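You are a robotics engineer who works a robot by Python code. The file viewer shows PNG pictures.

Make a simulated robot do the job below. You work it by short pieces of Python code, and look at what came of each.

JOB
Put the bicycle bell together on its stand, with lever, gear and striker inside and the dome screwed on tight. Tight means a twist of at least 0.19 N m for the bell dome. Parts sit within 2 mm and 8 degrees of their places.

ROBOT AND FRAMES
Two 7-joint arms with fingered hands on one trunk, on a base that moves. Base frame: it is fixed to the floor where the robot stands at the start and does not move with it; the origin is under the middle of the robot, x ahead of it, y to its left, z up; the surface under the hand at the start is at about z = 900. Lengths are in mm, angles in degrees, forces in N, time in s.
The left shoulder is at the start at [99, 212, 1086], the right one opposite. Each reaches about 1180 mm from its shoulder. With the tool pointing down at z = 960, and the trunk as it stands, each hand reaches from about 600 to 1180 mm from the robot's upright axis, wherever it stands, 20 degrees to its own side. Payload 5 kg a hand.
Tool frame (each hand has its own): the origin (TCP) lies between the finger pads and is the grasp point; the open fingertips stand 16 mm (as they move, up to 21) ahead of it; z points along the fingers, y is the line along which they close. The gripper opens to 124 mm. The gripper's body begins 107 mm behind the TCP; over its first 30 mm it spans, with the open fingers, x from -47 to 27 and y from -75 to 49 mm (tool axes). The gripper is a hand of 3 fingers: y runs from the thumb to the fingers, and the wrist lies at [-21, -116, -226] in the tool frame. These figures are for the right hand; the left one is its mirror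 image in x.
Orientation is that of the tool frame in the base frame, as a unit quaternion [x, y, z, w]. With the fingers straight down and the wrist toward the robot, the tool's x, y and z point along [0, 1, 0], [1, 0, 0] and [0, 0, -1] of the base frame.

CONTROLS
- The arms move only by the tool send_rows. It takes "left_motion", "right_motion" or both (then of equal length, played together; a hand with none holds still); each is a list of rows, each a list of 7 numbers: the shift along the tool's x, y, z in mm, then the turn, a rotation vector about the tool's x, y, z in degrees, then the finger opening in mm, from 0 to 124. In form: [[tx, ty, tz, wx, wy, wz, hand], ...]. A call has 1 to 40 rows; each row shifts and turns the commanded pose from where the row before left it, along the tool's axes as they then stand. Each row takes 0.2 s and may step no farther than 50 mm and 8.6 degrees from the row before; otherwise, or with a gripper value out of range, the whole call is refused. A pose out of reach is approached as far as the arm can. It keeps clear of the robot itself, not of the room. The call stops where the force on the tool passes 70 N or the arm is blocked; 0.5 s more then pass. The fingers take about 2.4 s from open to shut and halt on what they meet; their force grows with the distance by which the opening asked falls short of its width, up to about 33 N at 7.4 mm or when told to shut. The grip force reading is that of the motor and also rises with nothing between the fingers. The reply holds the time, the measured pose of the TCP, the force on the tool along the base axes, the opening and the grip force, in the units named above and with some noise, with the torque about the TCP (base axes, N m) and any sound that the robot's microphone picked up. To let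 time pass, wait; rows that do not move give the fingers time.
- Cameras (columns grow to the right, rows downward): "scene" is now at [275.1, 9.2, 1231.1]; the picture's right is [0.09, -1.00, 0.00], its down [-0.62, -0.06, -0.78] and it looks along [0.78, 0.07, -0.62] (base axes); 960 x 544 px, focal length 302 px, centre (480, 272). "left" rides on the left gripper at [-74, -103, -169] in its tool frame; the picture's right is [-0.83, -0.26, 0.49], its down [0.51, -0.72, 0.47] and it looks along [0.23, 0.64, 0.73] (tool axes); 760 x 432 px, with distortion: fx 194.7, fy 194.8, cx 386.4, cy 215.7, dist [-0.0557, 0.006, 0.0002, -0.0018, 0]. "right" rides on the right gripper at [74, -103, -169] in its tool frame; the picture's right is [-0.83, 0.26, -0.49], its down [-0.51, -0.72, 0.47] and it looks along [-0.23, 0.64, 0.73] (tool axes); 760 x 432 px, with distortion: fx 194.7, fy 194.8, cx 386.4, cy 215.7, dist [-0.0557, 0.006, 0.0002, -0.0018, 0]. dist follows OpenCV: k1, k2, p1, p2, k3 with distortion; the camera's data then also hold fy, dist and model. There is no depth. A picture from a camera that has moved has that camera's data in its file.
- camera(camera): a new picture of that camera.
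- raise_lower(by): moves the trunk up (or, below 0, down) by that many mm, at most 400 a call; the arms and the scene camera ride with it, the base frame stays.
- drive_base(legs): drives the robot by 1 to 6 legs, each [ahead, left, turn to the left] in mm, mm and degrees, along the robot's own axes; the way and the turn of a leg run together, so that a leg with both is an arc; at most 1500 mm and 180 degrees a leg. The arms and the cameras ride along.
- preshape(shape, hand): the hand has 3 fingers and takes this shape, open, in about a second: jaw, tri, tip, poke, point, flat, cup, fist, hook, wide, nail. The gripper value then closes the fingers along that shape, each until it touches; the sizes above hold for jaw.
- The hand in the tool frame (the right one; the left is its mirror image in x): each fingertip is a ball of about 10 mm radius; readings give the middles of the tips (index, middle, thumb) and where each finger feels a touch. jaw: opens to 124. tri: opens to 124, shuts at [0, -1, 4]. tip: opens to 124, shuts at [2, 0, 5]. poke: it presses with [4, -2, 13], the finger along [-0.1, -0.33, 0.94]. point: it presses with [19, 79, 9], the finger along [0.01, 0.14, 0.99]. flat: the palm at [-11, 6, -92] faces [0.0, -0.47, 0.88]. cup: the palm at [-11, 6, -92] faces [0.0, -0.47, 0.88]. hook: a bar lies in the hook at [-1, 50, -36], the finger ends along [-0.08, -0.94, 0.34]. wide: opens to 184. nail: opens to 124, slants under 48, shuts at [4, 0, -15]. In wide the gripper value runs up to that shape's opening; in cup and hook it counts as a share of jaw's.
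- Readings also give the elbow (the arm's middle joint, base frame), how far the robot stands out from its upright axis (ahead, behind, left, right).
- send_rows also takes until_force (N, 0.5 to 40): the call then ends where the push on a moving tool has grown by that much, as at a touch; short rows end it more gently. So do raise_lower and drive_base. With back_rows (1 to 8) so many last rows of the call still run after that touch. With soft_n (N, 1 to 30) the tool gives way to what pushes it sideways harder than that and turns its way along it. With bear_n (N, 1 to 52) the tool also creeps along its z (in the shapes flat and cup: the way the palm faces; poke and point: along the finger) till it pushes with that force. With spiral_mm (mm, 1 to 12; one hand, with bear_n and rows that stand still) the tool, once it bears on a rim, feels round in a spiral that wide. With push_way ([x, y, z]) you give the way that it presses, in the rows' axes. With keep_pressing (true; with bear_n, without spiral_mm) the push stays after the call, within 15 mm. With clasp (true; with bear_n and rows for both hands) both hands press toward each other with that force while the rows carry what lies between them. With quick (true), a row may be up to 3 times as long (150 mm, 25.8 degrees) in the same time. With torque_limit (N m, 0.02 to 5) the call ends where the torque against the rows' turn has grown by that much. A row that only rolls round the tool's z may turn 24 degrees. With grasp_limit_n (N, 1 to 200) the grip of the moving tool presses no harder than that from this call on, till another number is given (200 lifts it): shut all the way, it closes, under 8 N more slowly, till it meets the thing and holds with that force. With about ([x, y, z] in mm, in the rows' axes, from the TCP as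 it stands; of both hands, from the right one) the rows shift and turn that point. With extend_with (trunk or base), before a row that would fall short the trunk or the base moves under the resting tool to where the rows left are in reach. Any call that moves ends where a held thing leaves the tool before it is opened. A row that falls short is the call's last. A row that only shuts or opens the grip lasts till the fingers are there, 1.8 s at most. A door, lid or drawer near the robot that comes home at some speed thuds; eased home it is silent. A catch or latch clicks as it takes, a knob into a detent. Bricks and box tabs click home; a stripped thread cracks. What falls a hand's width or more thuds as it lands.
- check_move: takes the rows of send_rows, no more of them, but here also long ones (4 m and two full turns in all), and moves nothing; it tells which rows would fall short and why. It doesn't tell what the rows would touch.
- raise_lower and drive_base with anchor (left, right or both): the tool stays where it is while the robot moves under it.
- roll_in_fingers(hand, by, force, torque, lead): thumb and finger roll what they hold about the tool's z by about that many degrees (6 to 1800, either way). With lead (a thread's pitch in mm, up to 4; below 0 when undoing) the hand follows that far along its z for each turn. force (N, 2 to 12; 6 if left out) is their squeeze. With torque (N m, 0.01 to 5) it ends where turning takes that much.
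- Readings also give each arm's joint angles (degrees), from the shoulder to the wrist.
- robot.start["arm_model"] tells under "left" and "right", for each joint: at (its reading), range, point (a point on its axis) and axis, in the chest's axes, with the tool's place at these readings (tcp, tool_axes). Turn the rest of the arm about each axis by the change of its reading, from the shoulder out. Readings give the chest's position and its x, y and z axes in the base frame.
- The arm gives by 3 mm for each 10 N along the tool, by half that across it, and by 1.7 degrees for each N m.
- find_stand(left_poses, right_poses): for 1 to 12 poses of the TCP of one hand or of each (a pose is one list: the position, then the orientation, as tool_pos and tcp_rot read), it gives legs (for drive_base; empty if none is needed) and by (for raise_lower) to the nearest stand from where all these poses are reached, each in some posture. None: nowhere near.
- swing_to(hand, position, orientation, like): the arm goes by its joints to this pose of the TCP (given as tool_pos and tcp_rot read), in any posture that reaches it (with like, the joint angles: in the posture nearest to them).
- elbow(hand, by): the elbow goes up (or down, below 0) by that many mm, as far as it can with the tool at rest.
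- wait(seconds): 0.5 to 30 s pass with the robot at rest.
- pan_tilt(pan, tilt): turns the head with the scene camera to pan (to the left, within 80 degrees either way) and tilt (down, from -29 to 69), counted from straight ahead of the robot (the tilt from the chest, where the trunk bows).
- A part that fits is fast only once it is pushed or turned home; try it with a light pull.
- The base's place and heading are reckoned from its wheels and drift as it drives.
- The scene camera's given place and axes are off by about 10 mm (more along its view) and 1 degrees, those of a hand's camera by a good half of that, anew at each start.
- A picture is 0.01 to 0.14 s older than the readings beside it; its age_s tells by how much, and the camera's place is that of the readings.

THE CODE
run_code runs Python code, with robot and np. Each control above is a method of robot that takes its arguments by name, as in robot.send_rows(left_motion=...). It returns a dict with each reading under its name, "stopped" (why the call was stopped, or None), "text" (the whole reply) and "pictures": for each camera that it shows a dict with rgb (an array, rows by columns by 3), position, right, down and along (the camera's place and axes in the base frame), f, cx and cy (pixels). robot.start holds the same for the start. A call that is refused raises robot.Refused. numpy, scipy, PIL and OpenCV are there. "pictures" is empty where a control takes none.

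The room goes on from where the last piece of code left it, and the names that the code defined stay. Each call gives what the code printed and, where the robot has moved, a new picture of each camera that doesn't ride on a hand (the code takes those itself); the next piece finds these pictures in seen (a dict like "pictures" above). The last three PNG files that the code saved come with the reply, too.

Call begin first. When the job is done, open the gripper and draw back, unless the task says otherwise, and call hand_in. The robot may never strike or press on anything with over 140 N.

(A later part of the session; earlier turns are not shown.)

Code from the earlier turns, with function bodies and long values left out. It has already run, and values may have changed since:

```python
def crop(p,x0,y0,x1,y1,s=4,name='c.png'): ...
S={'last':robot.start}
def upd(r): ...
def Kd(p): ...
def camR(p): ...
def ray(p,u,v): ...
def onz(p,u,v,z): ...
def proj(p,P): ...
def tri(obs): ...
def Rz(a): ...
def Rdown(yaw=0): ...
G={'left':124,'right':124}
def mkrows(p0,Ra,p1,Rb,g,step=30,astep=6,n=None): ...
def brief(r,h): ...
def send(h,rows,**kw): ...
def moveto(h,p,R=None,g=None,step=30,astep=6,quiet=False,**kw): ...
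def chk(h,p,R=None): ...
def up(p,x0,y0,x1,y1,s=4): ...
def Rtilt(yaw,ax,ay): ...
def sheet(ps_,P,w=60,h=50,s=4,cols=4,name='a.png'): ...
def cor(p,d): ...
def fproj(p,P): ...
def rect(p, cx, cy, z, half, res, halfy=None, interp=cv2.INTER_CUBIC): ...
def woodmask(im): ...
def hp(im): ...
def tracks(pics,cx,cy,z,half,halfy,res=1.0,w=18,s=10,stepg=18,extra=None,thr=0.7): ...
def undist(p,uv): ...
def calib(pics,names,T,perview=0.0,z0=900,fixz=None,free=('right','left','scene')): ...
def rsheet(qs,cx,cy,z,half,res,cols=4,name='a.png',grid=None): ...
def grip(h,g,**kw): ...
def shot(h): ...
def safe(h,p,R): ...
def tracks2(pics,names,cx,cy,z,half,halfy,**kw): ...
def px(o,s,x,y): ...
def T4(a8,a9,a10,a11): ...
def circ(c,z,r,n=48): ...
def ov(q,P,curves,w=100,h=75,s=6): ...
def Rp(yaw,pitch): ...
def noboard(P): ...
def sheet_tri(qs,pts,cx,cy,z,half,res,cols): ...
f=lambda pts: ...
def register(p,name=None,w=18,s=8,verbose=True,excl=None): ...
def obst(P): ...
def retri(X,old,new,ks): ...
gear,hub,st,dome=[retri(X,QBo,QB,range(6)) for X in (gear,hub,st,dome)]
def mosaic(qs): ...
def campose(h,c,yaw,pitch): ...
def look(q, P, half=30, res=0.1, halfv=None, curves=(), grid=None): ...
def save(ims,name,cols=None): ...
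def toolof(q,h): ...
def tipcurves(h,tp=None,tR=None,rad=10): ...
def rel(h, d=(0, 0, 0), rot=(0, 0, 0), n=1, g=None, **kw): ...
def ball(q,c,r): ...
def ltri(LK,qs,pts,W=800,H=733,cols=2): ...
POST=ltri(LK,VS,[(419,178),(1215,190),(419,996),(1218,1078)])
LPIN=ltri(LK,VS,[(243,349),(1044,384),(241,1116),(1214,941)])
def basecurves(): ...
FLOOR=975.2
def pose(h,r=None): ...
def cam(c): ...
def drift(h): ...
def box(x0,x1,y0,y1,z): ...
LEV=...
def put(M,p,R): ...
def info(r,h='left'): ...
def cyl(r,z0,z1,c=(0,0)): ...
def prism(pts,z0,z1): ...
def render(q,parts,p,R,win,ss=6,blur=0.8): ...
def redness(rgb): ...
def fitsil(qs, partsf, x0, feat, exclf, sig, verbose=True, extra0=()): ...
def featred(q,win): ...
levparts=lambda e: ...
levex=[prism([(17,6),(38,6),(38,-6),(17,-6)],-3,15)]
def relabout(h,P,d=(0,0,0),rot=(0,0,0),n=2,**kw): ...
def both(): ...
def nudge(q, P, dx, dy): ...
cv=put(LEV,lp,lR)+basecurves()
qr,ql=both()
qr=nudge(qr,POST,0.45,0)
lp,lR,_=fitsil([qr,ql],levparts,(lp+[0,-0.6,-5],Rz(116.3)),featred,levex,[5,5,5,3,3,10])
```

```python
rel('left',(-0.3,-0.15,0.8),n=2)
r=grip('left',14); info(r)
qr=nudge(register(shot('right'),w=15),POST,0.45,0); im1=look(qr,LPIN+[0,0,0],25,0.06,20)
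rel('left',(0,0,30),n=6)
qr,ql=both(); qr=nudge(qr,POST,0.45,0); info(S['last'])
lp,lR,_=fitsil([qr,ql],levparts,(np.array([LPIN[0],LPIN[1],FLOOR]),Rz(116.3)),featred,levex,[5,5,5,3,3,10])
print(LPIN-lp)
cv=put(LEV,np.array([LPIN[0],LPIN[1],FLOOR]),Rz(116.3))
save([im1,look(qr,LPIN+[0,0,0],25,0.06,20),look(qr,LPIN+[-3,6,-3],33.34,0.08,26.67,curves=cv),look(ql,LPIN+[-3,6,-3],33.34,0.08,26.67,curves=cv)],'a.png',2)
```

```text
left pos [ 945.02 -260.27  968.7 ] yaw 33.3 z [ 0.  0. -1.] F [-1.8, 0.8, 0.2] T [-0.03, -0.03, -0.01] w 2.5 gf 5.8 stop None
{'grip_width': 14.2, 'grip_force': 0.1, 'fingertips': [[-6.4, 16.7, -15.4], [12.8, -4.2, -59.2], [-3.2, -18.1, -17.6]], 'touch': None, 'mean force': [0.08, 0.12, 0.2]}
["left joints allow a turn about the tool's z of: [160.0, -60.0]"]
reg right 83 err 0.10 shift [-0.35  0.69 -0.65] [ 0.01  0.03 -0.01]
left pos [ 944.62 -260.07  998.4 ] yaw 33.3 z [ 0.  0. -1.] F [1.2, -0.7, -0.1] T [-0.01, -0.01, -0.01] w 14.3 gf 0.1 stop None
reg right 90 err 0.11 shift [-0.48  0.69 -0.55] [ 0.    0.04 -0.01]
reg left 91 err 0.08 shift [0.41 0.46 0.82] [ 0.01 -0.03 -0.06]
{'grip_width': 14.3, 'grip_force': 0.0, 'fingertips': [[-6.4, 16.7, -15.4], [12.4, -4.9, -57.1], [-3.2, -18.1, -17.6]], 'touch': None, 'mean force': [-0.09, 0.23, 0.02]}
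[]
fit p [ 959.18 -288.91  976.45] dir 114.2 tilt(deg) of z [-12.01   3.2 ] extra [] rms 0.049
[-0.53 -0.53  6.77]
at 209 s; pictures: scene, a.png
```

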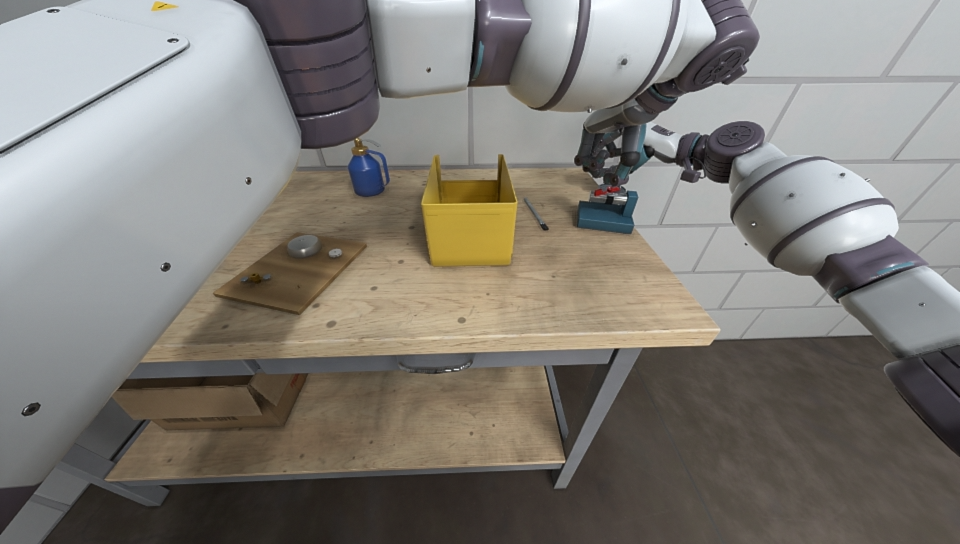

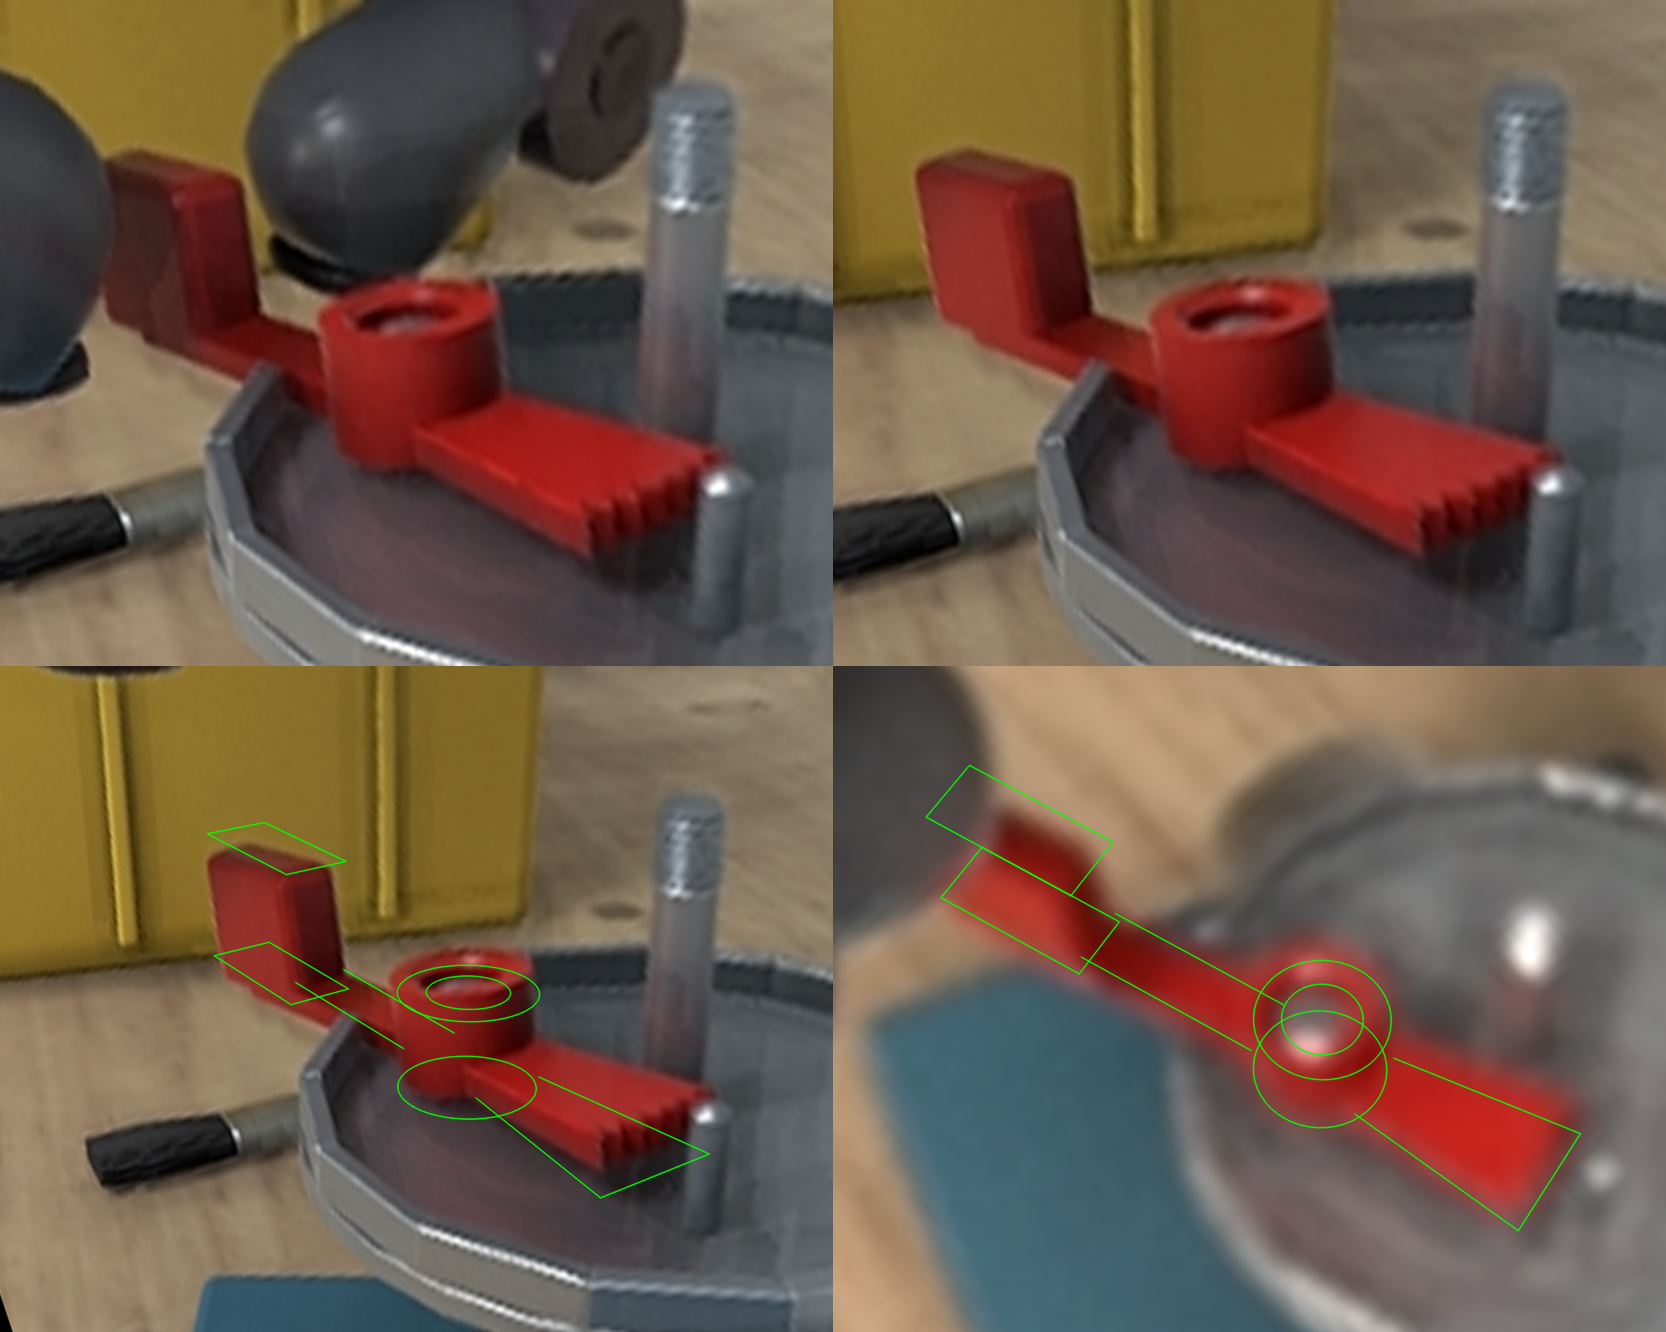

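```python
r=grip('left',2); info(r)
tp,tR=toolof(ql,'left'); pc=tp+tR@[-4.5,-0.5,0]
u_=np.array([np.cos(np.radians(116.3)),np.sin(np.radians(116.3)),0])
d=(LPIN+2.5*u_-pc); d[2]=0; print(d)
rel('left',d,n=4)
rel('left',(0,0,-12),n=4,until_force=2)
qr=nudge(register(shot('right'),w=15),POST,0.45,0); im1=look(qr,LPIN+[0,0,5],30,0.07,25)
ql=register(shot('left'),w=15); tp,tR=toolof(ql,'left'); print(tp,tp+tR@[-4.5,-0.5,-3.5])
save([im1,look(ql,LPIN+[0,0,5],30,0.07,25)],'a.png')
```

```text
{'grip_width': 0.2, 'grip_force': 6.4, 'fingertips': [[-5.2, 6.9, -14.3], [13.8, -5.5, -59.1], [-2.5, -8.9, -17.2]], 'touch': None, 'mean force': [0.05, 0.08, 0.03]}
["left joints allow a turn about the tool's z of: [160.0, -50.0]"]
[ 11.93 -23.77   0.  ]
left pos [ 955.81 -283.93  998.8 ] yaw 33.3 z [ 0.    0.01 -1.  ] F [0.2, -0.6, -0.1] T [0.0, 0.0, -0.03] w 0.2 gf 6.2 stop None
left pos [ 954.61 -283.83  987.9 ] yaw 33.3 z [ 0.01  0.   -1.  ] F [0.0, -0.6, 1.2] T [0.01, 0.0, 0.04] w 0.2 gf 6.1 stop None
reg right 78 err 0.15 shift [-0.71  0.67 -0.34] [-0.03  0.04 -0.01]
reg left 72 err 0.08 shift [-1.36 -0.37  0.54] [-0.09 -0.08 -0.06]
[ 955.33 -283.53  988.55] [ 957.38 -287.58  992.04]
at 214 s; pictures: scene, a.png
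```

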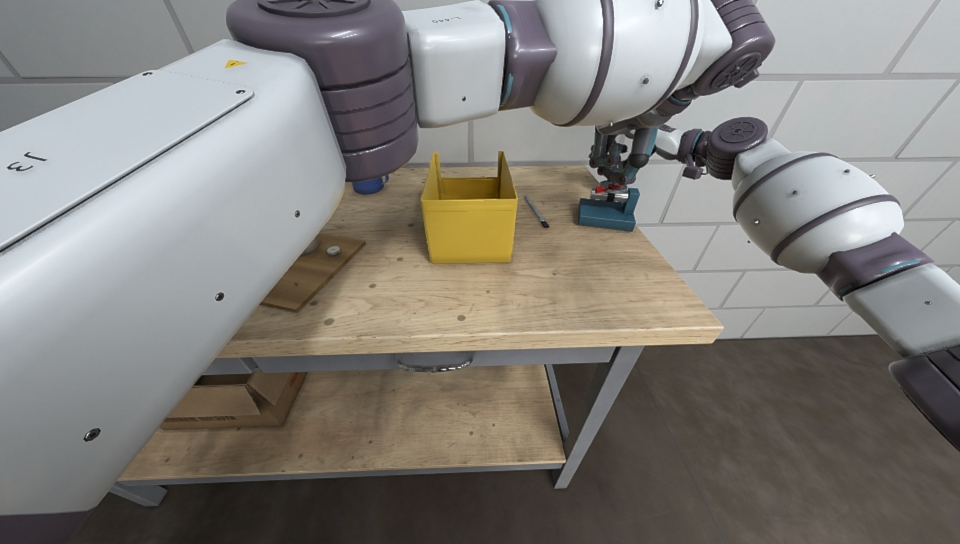

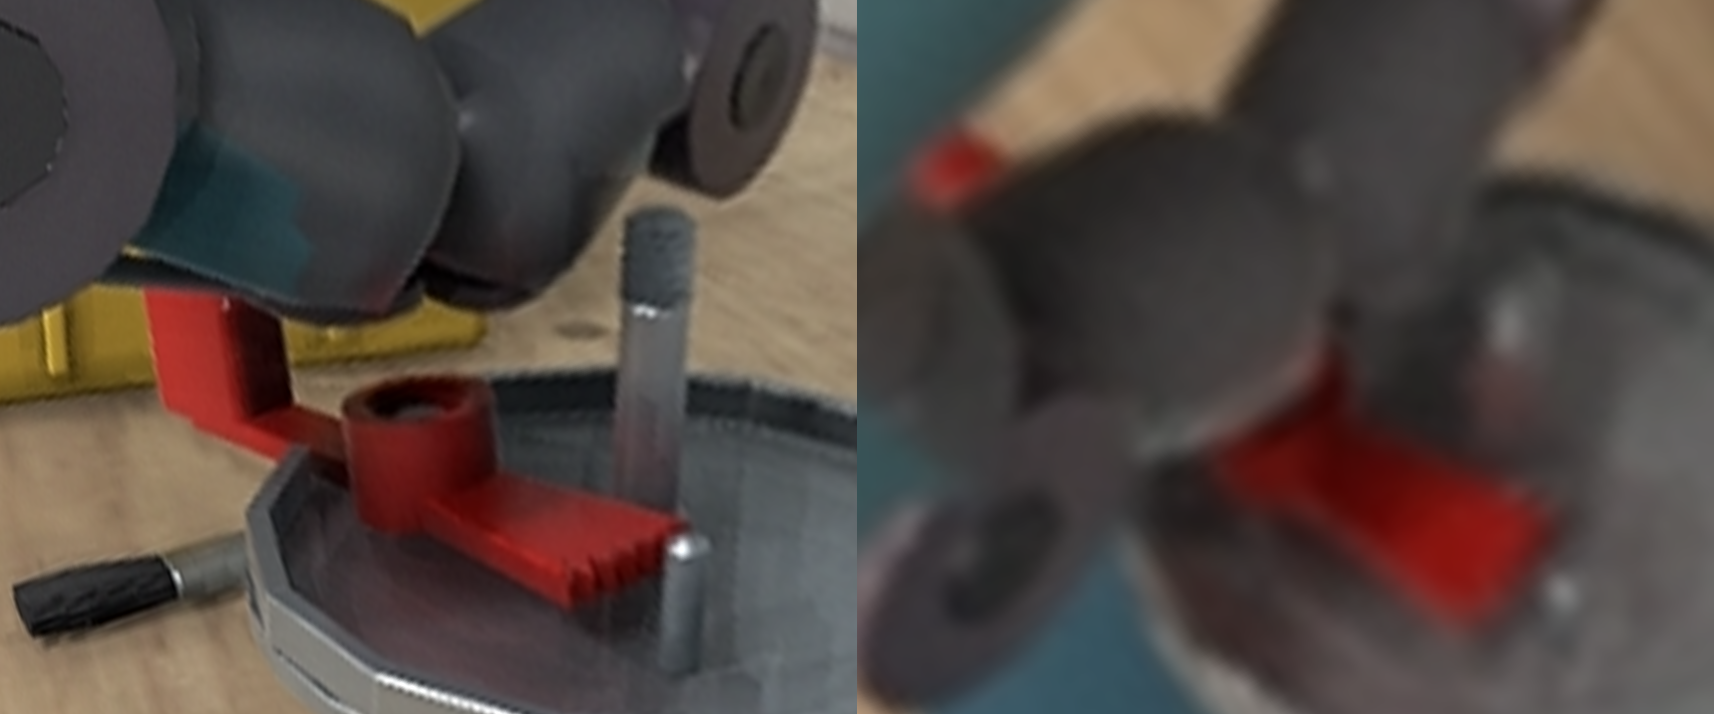

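```python
r=rel('left',(0.3,-0.6,-11),n=14,until_force=4); info(r)
qr=nudge(register(shot('right'),w=15),POST,0.45,0); im1=look(qr,LPIN+[0,0,0],30,0.07,25,curves=cv); info(S['last'])
save([im1,look(qr,LPIN+[0,0,0],30,0.07,25)],'a.png')
```

```text
left pos [ 956.4  -282.63  977.7 ] yaw 33.3 z [ 0.01  0.   -1.  ] F [0.4, 0.0, 0.8] T [-0.03, 0.0, 0.02] w 0.2 gf 5.6 stop stopped in row 13 (left hand): the force on the tool changed by as much as was asked; the commanded pose now lies on the row's line, as far along as the tool got
{'grip_width': 0.2, 'grip_force': 5.6, 'fingertips': [[-6.0, 5.6, -15.8], [13.3, -3.6, -71.1], [-2.5, -8.9, -17.2]], 'touch': None, 'mean force': None}
["left joints allow a turn about the tool's z of: [150.0, -40.0]"]
reg right 67 err 0.11 shift [ 0.84  0.61 -0.2 ] [0.04 0.05 0.02]
{'grip_width': 0.2, 'grip_force': 6.4, 'fingertips': [[-7.1, 6.3, -15.3], [13.3, -3.6, -71.1], [-2.5, -8.9, -17.2]], 'touch': None, 'mean force': [0.15, 0.06, 2.35]}
[]
at 217 s; pictures: scene, a.png
```

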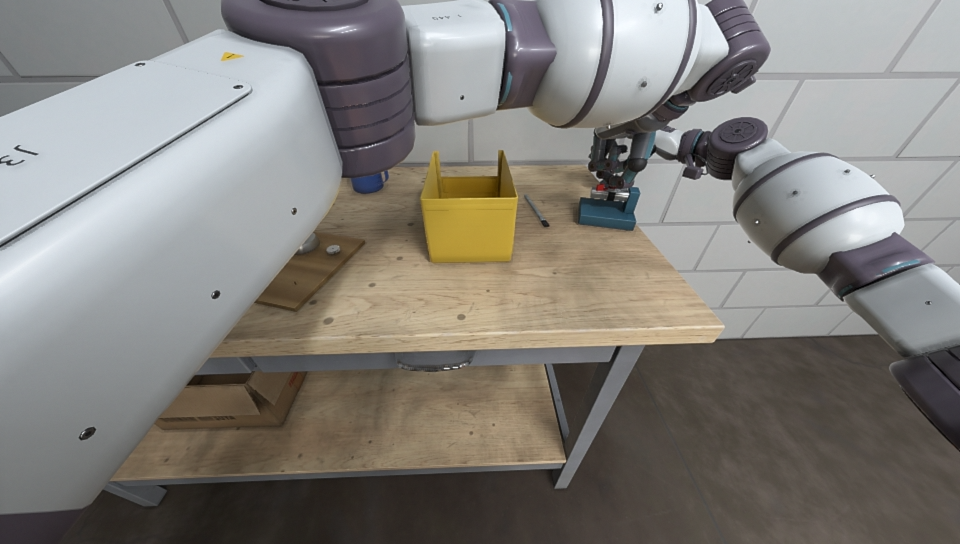

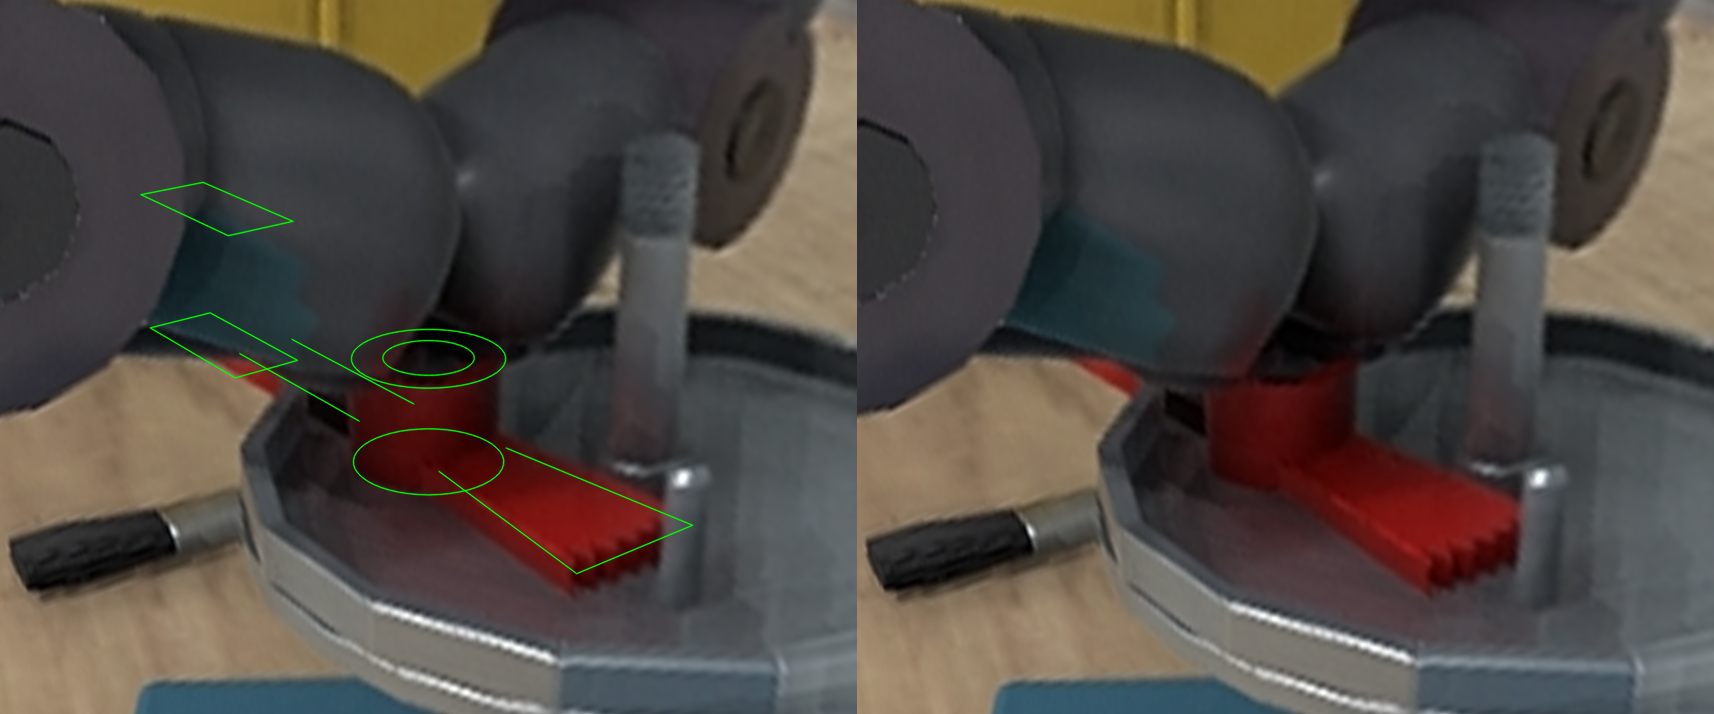

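```python
r=rel('left',(0,0,-3),n=6,until_force=6); info(r)
r=upd(robot.wait(seconds=0.5)); info(r)
r=rel('left',(0,0,6),n=6); info(r)
r=rel('left',(0,0,26),n=4); info(r)
qr,ql=both(); qr=nudge(qr,POST,0.3,0)
lp,lR,_=fitsil([qr,ql],levparts,(np.array([LPIN[0],LPIN[1],FLOOR]),Rz(116.3)),featred,levex,[5,5,5,3,3,10])
save([look(qr,LPIN+[-3,6,-3],33.34,0.08,26.67,curves=cv),look(ql,LPIN+[-3,6,-3],33.34,0.08,26.67,curves=cv)],'a.png',2)
```

```text
left pos [ 957.   -282.02  977.1 ] yaw 33.5 z [ 0.01  0.   -1.  ] F [-0.2, -1.4, 5.9] T [-0.05, -0.01, 0.02] w 0.2 gf 6.1 stop None
{'grip_width': 0.2, 'grip_force': 6.1, 'fingertips': [[-7.1, 6.3, -15.3], [13.3, -3.6, -71.1], [-2.5, -8.9, -17.2]], 'touch': None, 'mean force': None}
["left joints allow a turn about the tool's z of: [150.0, -40.0]"]
{'grip_width': 0.2, 'grip_force': 6.2, 'fingertips': [[-7.1, 6.3, -15.3], [13.3, -3.6, -71.1], [-2.5, -8.9, -17.2]], 'touch': None, 'mean force': [0.87, 0.06, 5.0]}
[]
left pos [ 956.6  -282.83  980.6 ] yaw 33.4 z [ 0.  0. -1.] F [0.1, 0.3, 0.0] T [-0.02, 0.0, 0.0] w 0.2 gf 6.2 stop None
{'grip_width': 0.2, 'grip_force': 6.2, 'fingertips': [[-5.2, 5.9, -14.1], [13.3, -3.6, -71.1], [-2.9, -9.6, -16.0]], 'touch': None, 'mean force': None}
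["left joints allow a turn about the tool's z of: [150.0, -40.0]"]
left pos [ 956.4  -283.03 1005.9 ] yaw 33.4 z [ 0.  0. -1.] F [-0.6, -0.1, -0.2] T [0.01, 0.02, -0.03] w 0.2 gf 6.1 stop None
{'grip_width': 0.2, 'grip_force': 6.1, 'fingertips': [[-5.2, 5.9, -14.1], [13.3, -3.6, -71.1], [-2.9, -9.6, -16.0]], 'touch': None, 'mean force': None}
["left joints allow a turn about the tool's z of: [140.0, -40.0]"]
reg right 79 err 0.12 shift [ 1.33  0.41 -0.56] [ 0.11 -0.01  0.02]
reg left 77 err 0.07 shift [-0.96 -0.53  1.74] [-0.07 -0.05 -0.04]
fit p [ 959.11 -288.82  976.12] dir 114.9 tilt(deg) of z [-9.75  3.73] extra [] rms 0.045
at 223 s; pictures: scene, a.png
```

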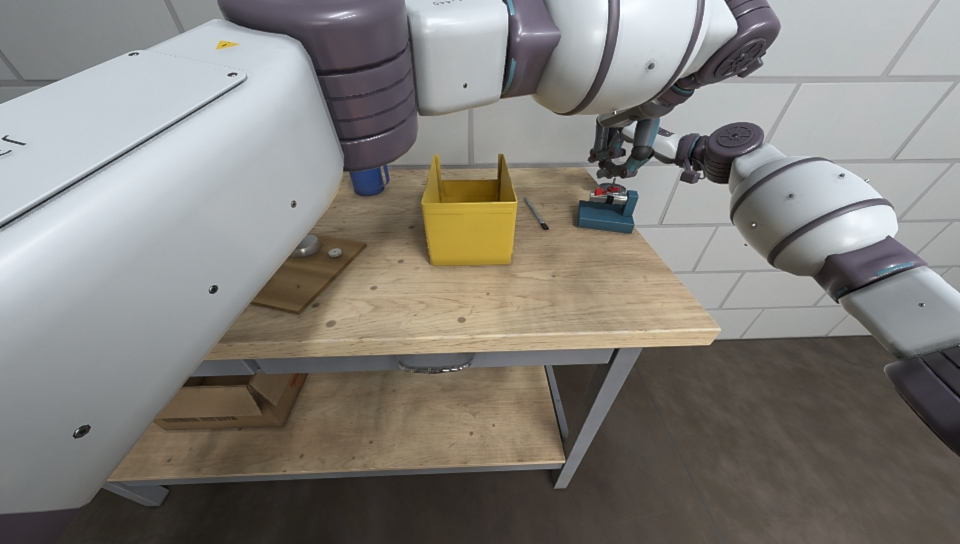

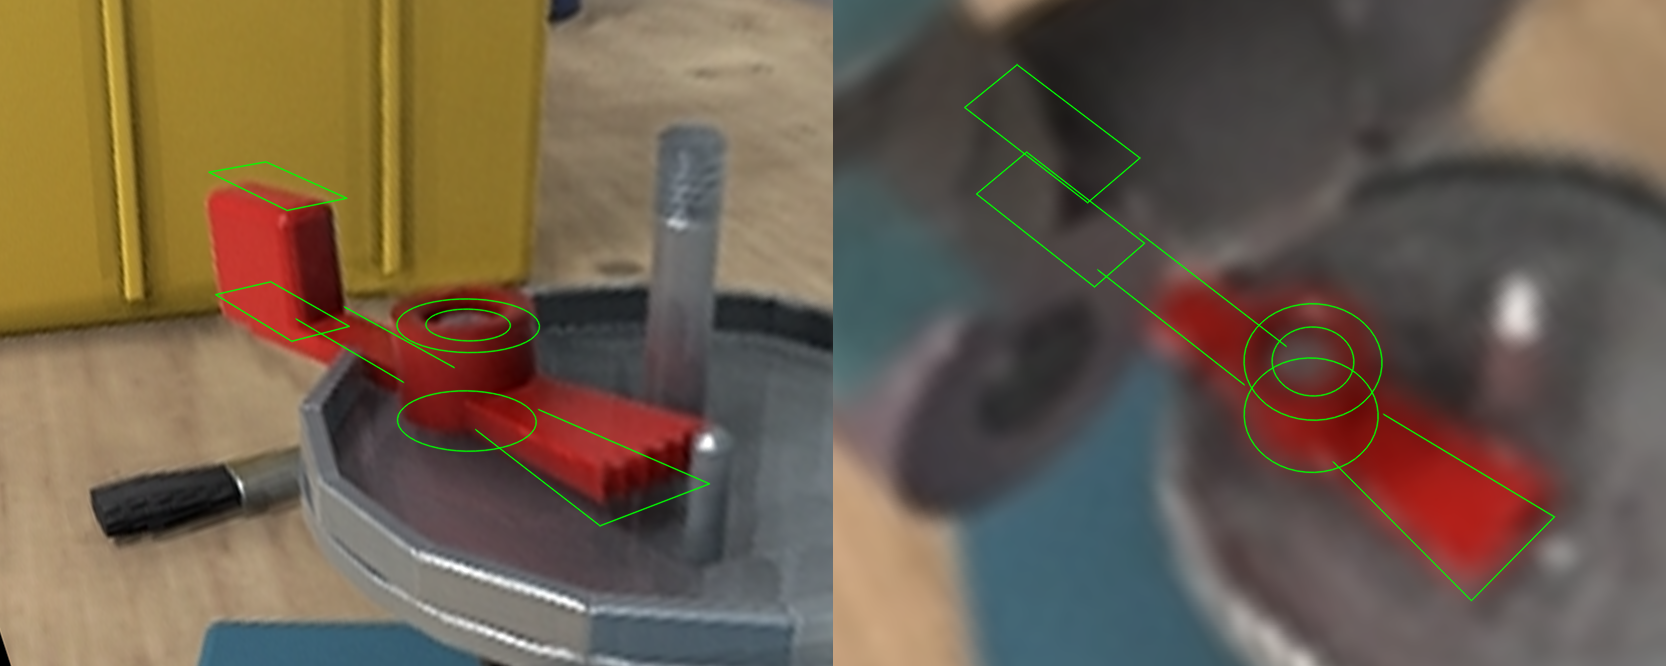

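```python
moveto('left',[930,-250,1095],Rdown(25),step=20,astep=4)
grip('left',32)
moveto('left',[820,20,1110],Rdown(5),step=30)
Rg=Rdown(-6)
r=moveto('left',[780,228,1060],Rg,step=30); print(r['left_elbow'],r['left_fingertips'])
PIN=np.array([-3.8,0,-14.8])
tgt=np.array([gear[0],gear[1],919.8])-Rg@PIN
r=moveto('left',tgt+[0,0,18],Rg,step=20); print(r['left_elbow'])
ql=register(shot('left'),w=15); tp,tR=toolof(ql,'left'); print('true',tp,'pinch',tp+tR@PIN,'gear',gear,S['last']['left_fingertips'])
ft=np.array(S['last']['left_fingertips'])
gcv=lambda p,R=np.eye(3): put([circ((0,0),9,10.8),circ((0,0),3.2,10.8),circ((0,0),9,1.4)],p,R)
save([look(ql,gear+[0,0,10],50,0.125,curves=gcv(gear-[0,0,9])+[ball(ql,tp+tR@ft[0],9),ball(ql,tp+tR@ft[2],10)])],'a.png')
```

```text
left pos [ 930.38 -250.62 1094.6 ] yaw 24.9 z [-0.    0.01 -1.  ] F [-0.3, -0.5, -0.3] T [0.0, -0.01, 0.01] w 0.2 gf 6.0 stop None
left pos [ 819.65   21.46 1107.6 ] yaw 4.8 z [ 0.01 -0.   -1.  ] F [0.2, -0.1, 0.1] T [0.03, 0.05, 0.0] w 31.9 gf 0.0 stop None
left pos [ 779.67  227.31 1062.9 ] yaw -5.8 z [-0. -0. -1.] F [-0.9, -0.2, -0.8] T [0.02, -0.01, 0.0] w 31.9 gf 0.1 stop None
[366.2, 550.9, 1152.5] [[-4.0, 26.2, -14.8], [13.4, -4.7, -57.2], [-3.0, -26.9, -15.8]]
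left pos [781.57 227.32 922.  ] yaw -6.3 z [-0.  0. -1.] F [0.2, 0.8, 0.0] T [0.01, 0.0, -0.04] w 31.9 gf 0.1 stop None
[353.9, 564.0, 1105.8]
reg left 231 err 0.14 shift [-0.32 -0.89 -0.22] [-0.07  0.   -0.07]
true [780.86 226.8  922.76] pinch [780.49 222.99 937.55] gear [780.32 223.61 917.81] [[-4.0, 26.2, -14.8], [13.4, -4.7, -57.2], [-3.0, -26.9, -15.8]]
at 234 s; pictures: scene, a.png
```

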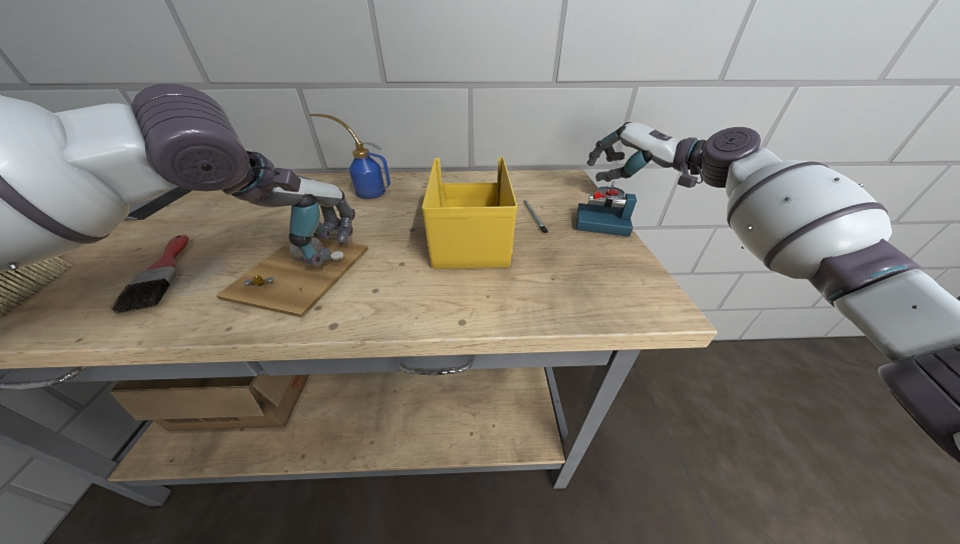

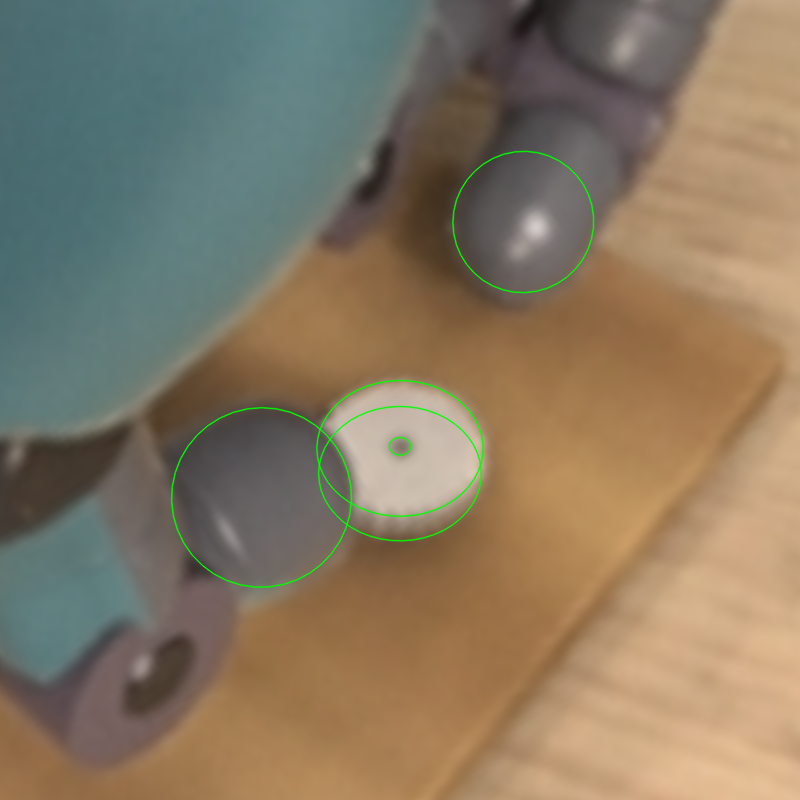

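```python
rel('left',(0,0.9,-13),n=4,until_force=2.5)
r=rel('left',(0,0,-8),n=11,until_force=2); info(r)
ql=register(shot('left'),w=15); tp,tR=toolof(ql,'left'); print('true',tp,'pinch',tp+tR@PIN); info(S['last'])
ft=np.array(S['last']['left_fingertips'])
im1=look(ql,gear+[0,0,0],40,0.1,curves=gcv(gear-[0,0,9])+[np.array([tp+tR@ft[0],tp+tR@ft[2]])])
save([im1],'a.png')
```

```text
left pos [781.87 229.12 908.8 ] yaw -6.3 z [-0.  0. -1.] F [-0.5, 0.3, 0.0] T [0.01, 0.03, -0.01] w 31.9 gf 0.0 stop None
left pos [781.17 227.61 904.6 ] yaw -6.3 z [-0.  0. -1.] F [0.1, 0.5, 1.8] T [-0.03, -0.01, 0.01] w 32.5 gf 0.0 stop stopped in row 10 (left hand): the force on the tool changed by as much as was asked; the commanded pose now lies on the row's line, as far along as the tool got
{'grip_width': 32.5, 'grip_force': 0.0, 'fingertips': [[-3.6, 25.9, -15.3], [13.4, -4.7, -57.2], [-3.0, -26.9, -15.8]], 'touch': [[-8.7, 21.0, -4.4], None, None], 'mean force': None}
["left joints allow a turn about the tool's z of: [210.0, -130.0]"]
reg left 221 err 0.16 shift [0.11 0.48 1.87] [-0.04 -0.    0.07]
true [781.38 227.61 906.01] pinch [781.   223.82 920.81]
{'grip_width': 31.5, 'grip_force': 0.1, 'fingertips': [[-4.4, 26.1, -13.8], [13.4, -4.7, -57.2], [-3.0, -26.9, -15.8]], 'touch': [[-9.7, 21.0, -5.0], None, None], 'mean force': [0.1, 0.17, 1.89]}
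[]
at 238 s; pictures: scene, a.png
```

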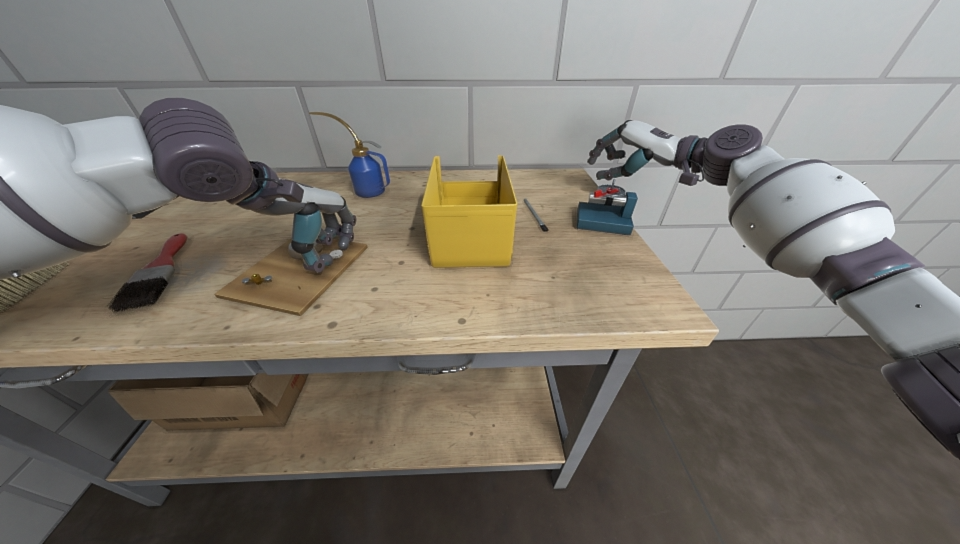

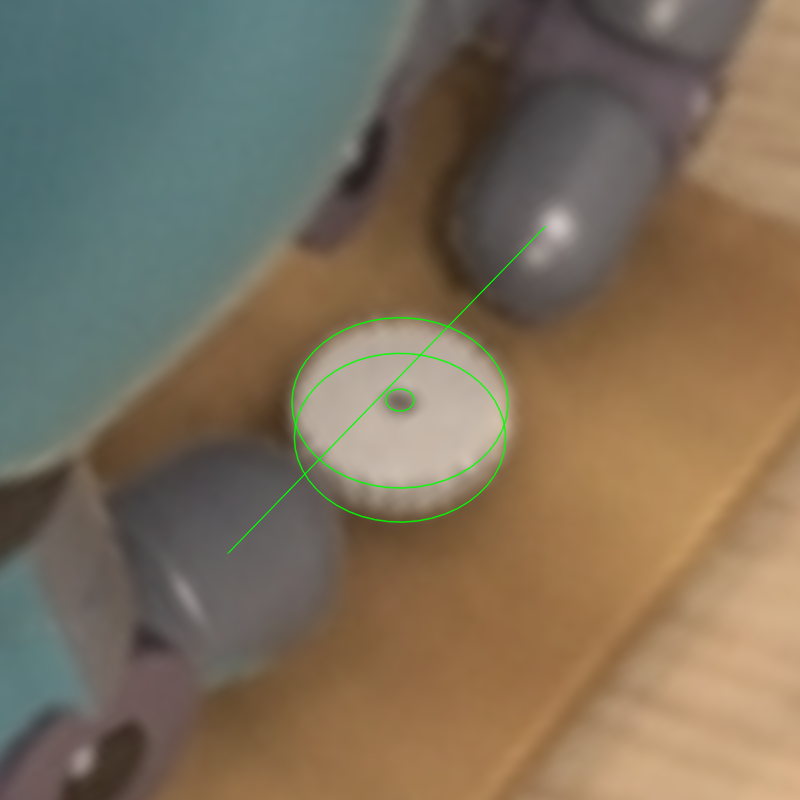

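```python
G['left']=0
r=send('left',[[0,0,0,0,0,0,0]]*2,grasp_limit_n=5,bear_n=3); brief(r,'left'); info(r)
ql=register(shot('left'),w=15); tp,tR=toolof(ql,'left'); print('true',tp); info(S['last'])
im1=look(ql,gear,30,0.075,curves=gcv(gear-[0,0,9]))
rel('left',(0,0,6),n=3)
r=rel('left',(0,0,16),n=2)
ql2=register(shot('left'),w=15); tp2,tR2=toolof(ql2,'left'); print('true',tp2); info(S['last'])
save([im1,look(ql2,gear+tp2-tp,30,0.075,curves=gcv(gear-[0,0,9]+tp2-tp))],'a.png')
```

```text
left pos [780.97 227.91 904.1 ] yaw -6.3 z [-0.  0. -1.] F [0.5, 0.3, 5.2] T [-0.01, 0.05, 0.01] w 12.8 gf 4.4 stop None
{'grip_width': 12.8, 'grip_force': 4.4, 'fingertips': [[-6.8, 14.7, -15.0], [11.6, -3.5, -67.8], [-1.6, -19.9, -16.9]], 'touch': [[-7.1, 7.4, -11.1], None, [-2.9, -13.2, -13.8]], 'mean force': [0.2, -0.07, 3.22]}
["left joints allow a turn about the tool's z of: [210.0, -130.0]"]
reg left 216 err 0.15 shift [-0.65  1.23  1.49] [ 0.    0.05 -0.03]
true [781.08 227.81 904.98]
{'grip_width': 13.0, 'grip_force': 4.9, 'fingertips': [[-6.8, 14.7, -15.0], [11.7, -4.6, -68.9], [-1.6, -19.9, -16.9]], 'touch': [[-6.1, 6.6, -12.6], None, [-3.1, -12.8, -13.2]], 'mean force': [0.61, 0.01, 4.03]}
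[]
left pos [782.07 228.02 907.1 ] yaw -6.3 z [-0.  0. -1.] F [-0.8, -0.2, 0.0] T [-0.01, -0.01, -0.02] w 10.5 gf 4.9 stop None
left pos [780.57 227.41 923.6 ] yaw -6.3 z [-0.  0. -1.] F [-0.1, -0.5, 0.3] T [-0.01, -0.02, -0.03] w 10.2 gf 5.0 stop None
reg left 234 err 0.14 shift [ 0.17  0.17 -0.44] [-0.    0.03 -0.06]
true [780.6  227.93 925.2 ]
{'grip_width': 10.2, 'grip_force': 5.4, 'fingertips': [[-5.8, 11.9, -14.7], [11.7, -4.6, -68.9], [-3.7, -20.9, -16.4]], 'touch': [[-5.2, 4.9, -12.4], None, [-2.8, -13.0, -5.9]], 'mean force': [-0.04, 0.25, 0.03]}
[]
at 243 s; pictures: scene, a.png
```

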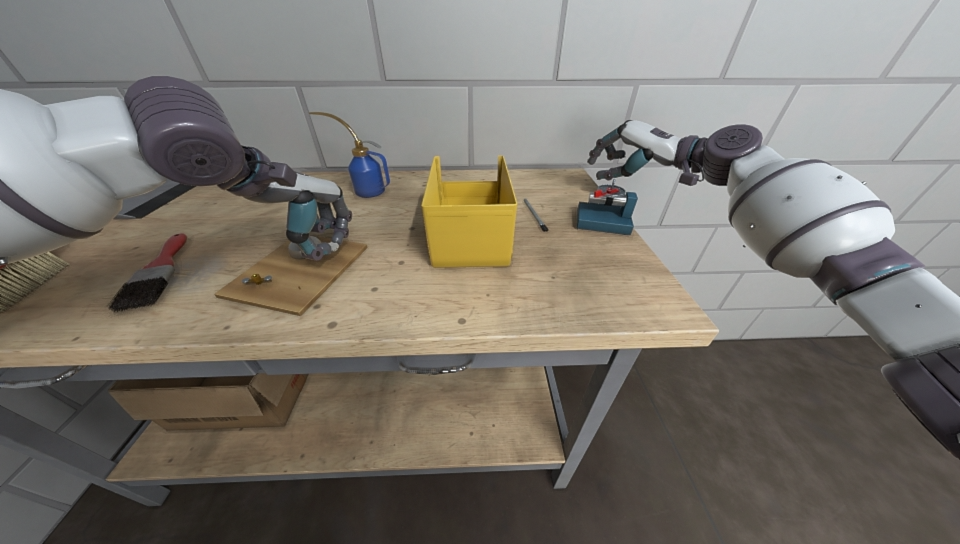

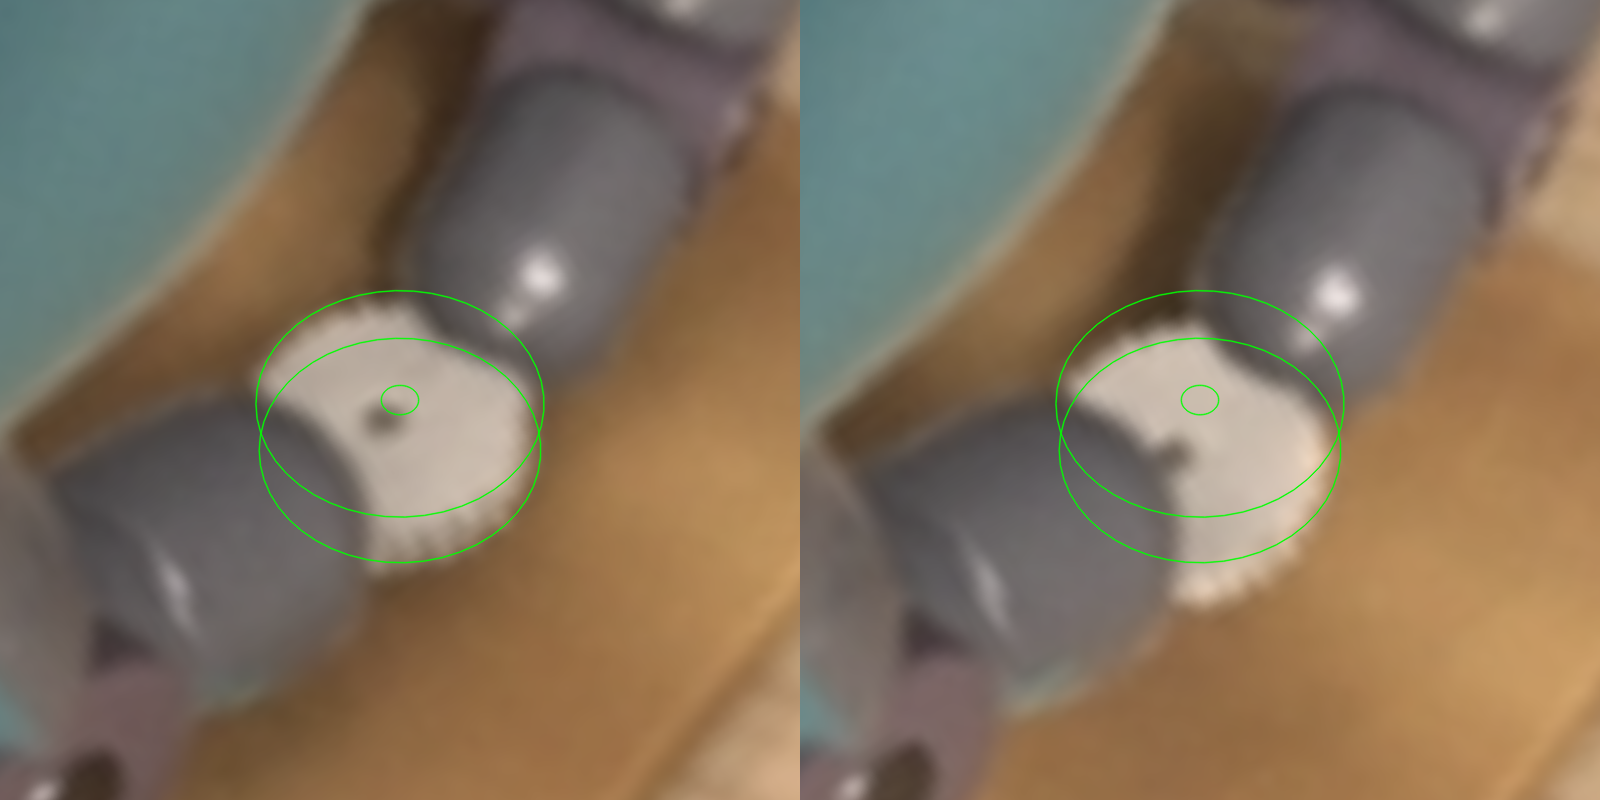

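```python
ims=[]
for i in range(2):
    r=upd(robot.wait(seconds=4)); info(r)
    p=shot('left'); ims.append(look(dict(ql2,rgb=p['rgb']),gear+tp2-tp,30,0.075,curves=gcv(gear-[0,0,9]+tp2-tp)))
save(ims,'a.png')
```

```text
{'grip_width': 10.1, 'grip_force': 5.3, 'fingertips': [[-6.1, 12.7, -15.0], [11.7, -4.6, -68.9], [-4.2, -19.3, -16.1]], 'touch': [[-5.6, 6.4, -12.6], None, [-3.2, -13.7, -6.1]], 'mean force': [-0.16, -0.05, -0.15]}
[]
{'grip_width': 9.5, 'grip_force': 5.1, 'fingertips': [[-6.3, 12.4, -13.5], [11.7, -4.6, -68.9], [-3.1, -19.6, -15.5]], 'touch': [[-5.1, 6.6, -12.4], None, [-1.9, -13.3, -6.7]], 'mean force': [-0.05, 0.06, -0.06]}
[]
at 252 s; pictures: scene, a.png
```

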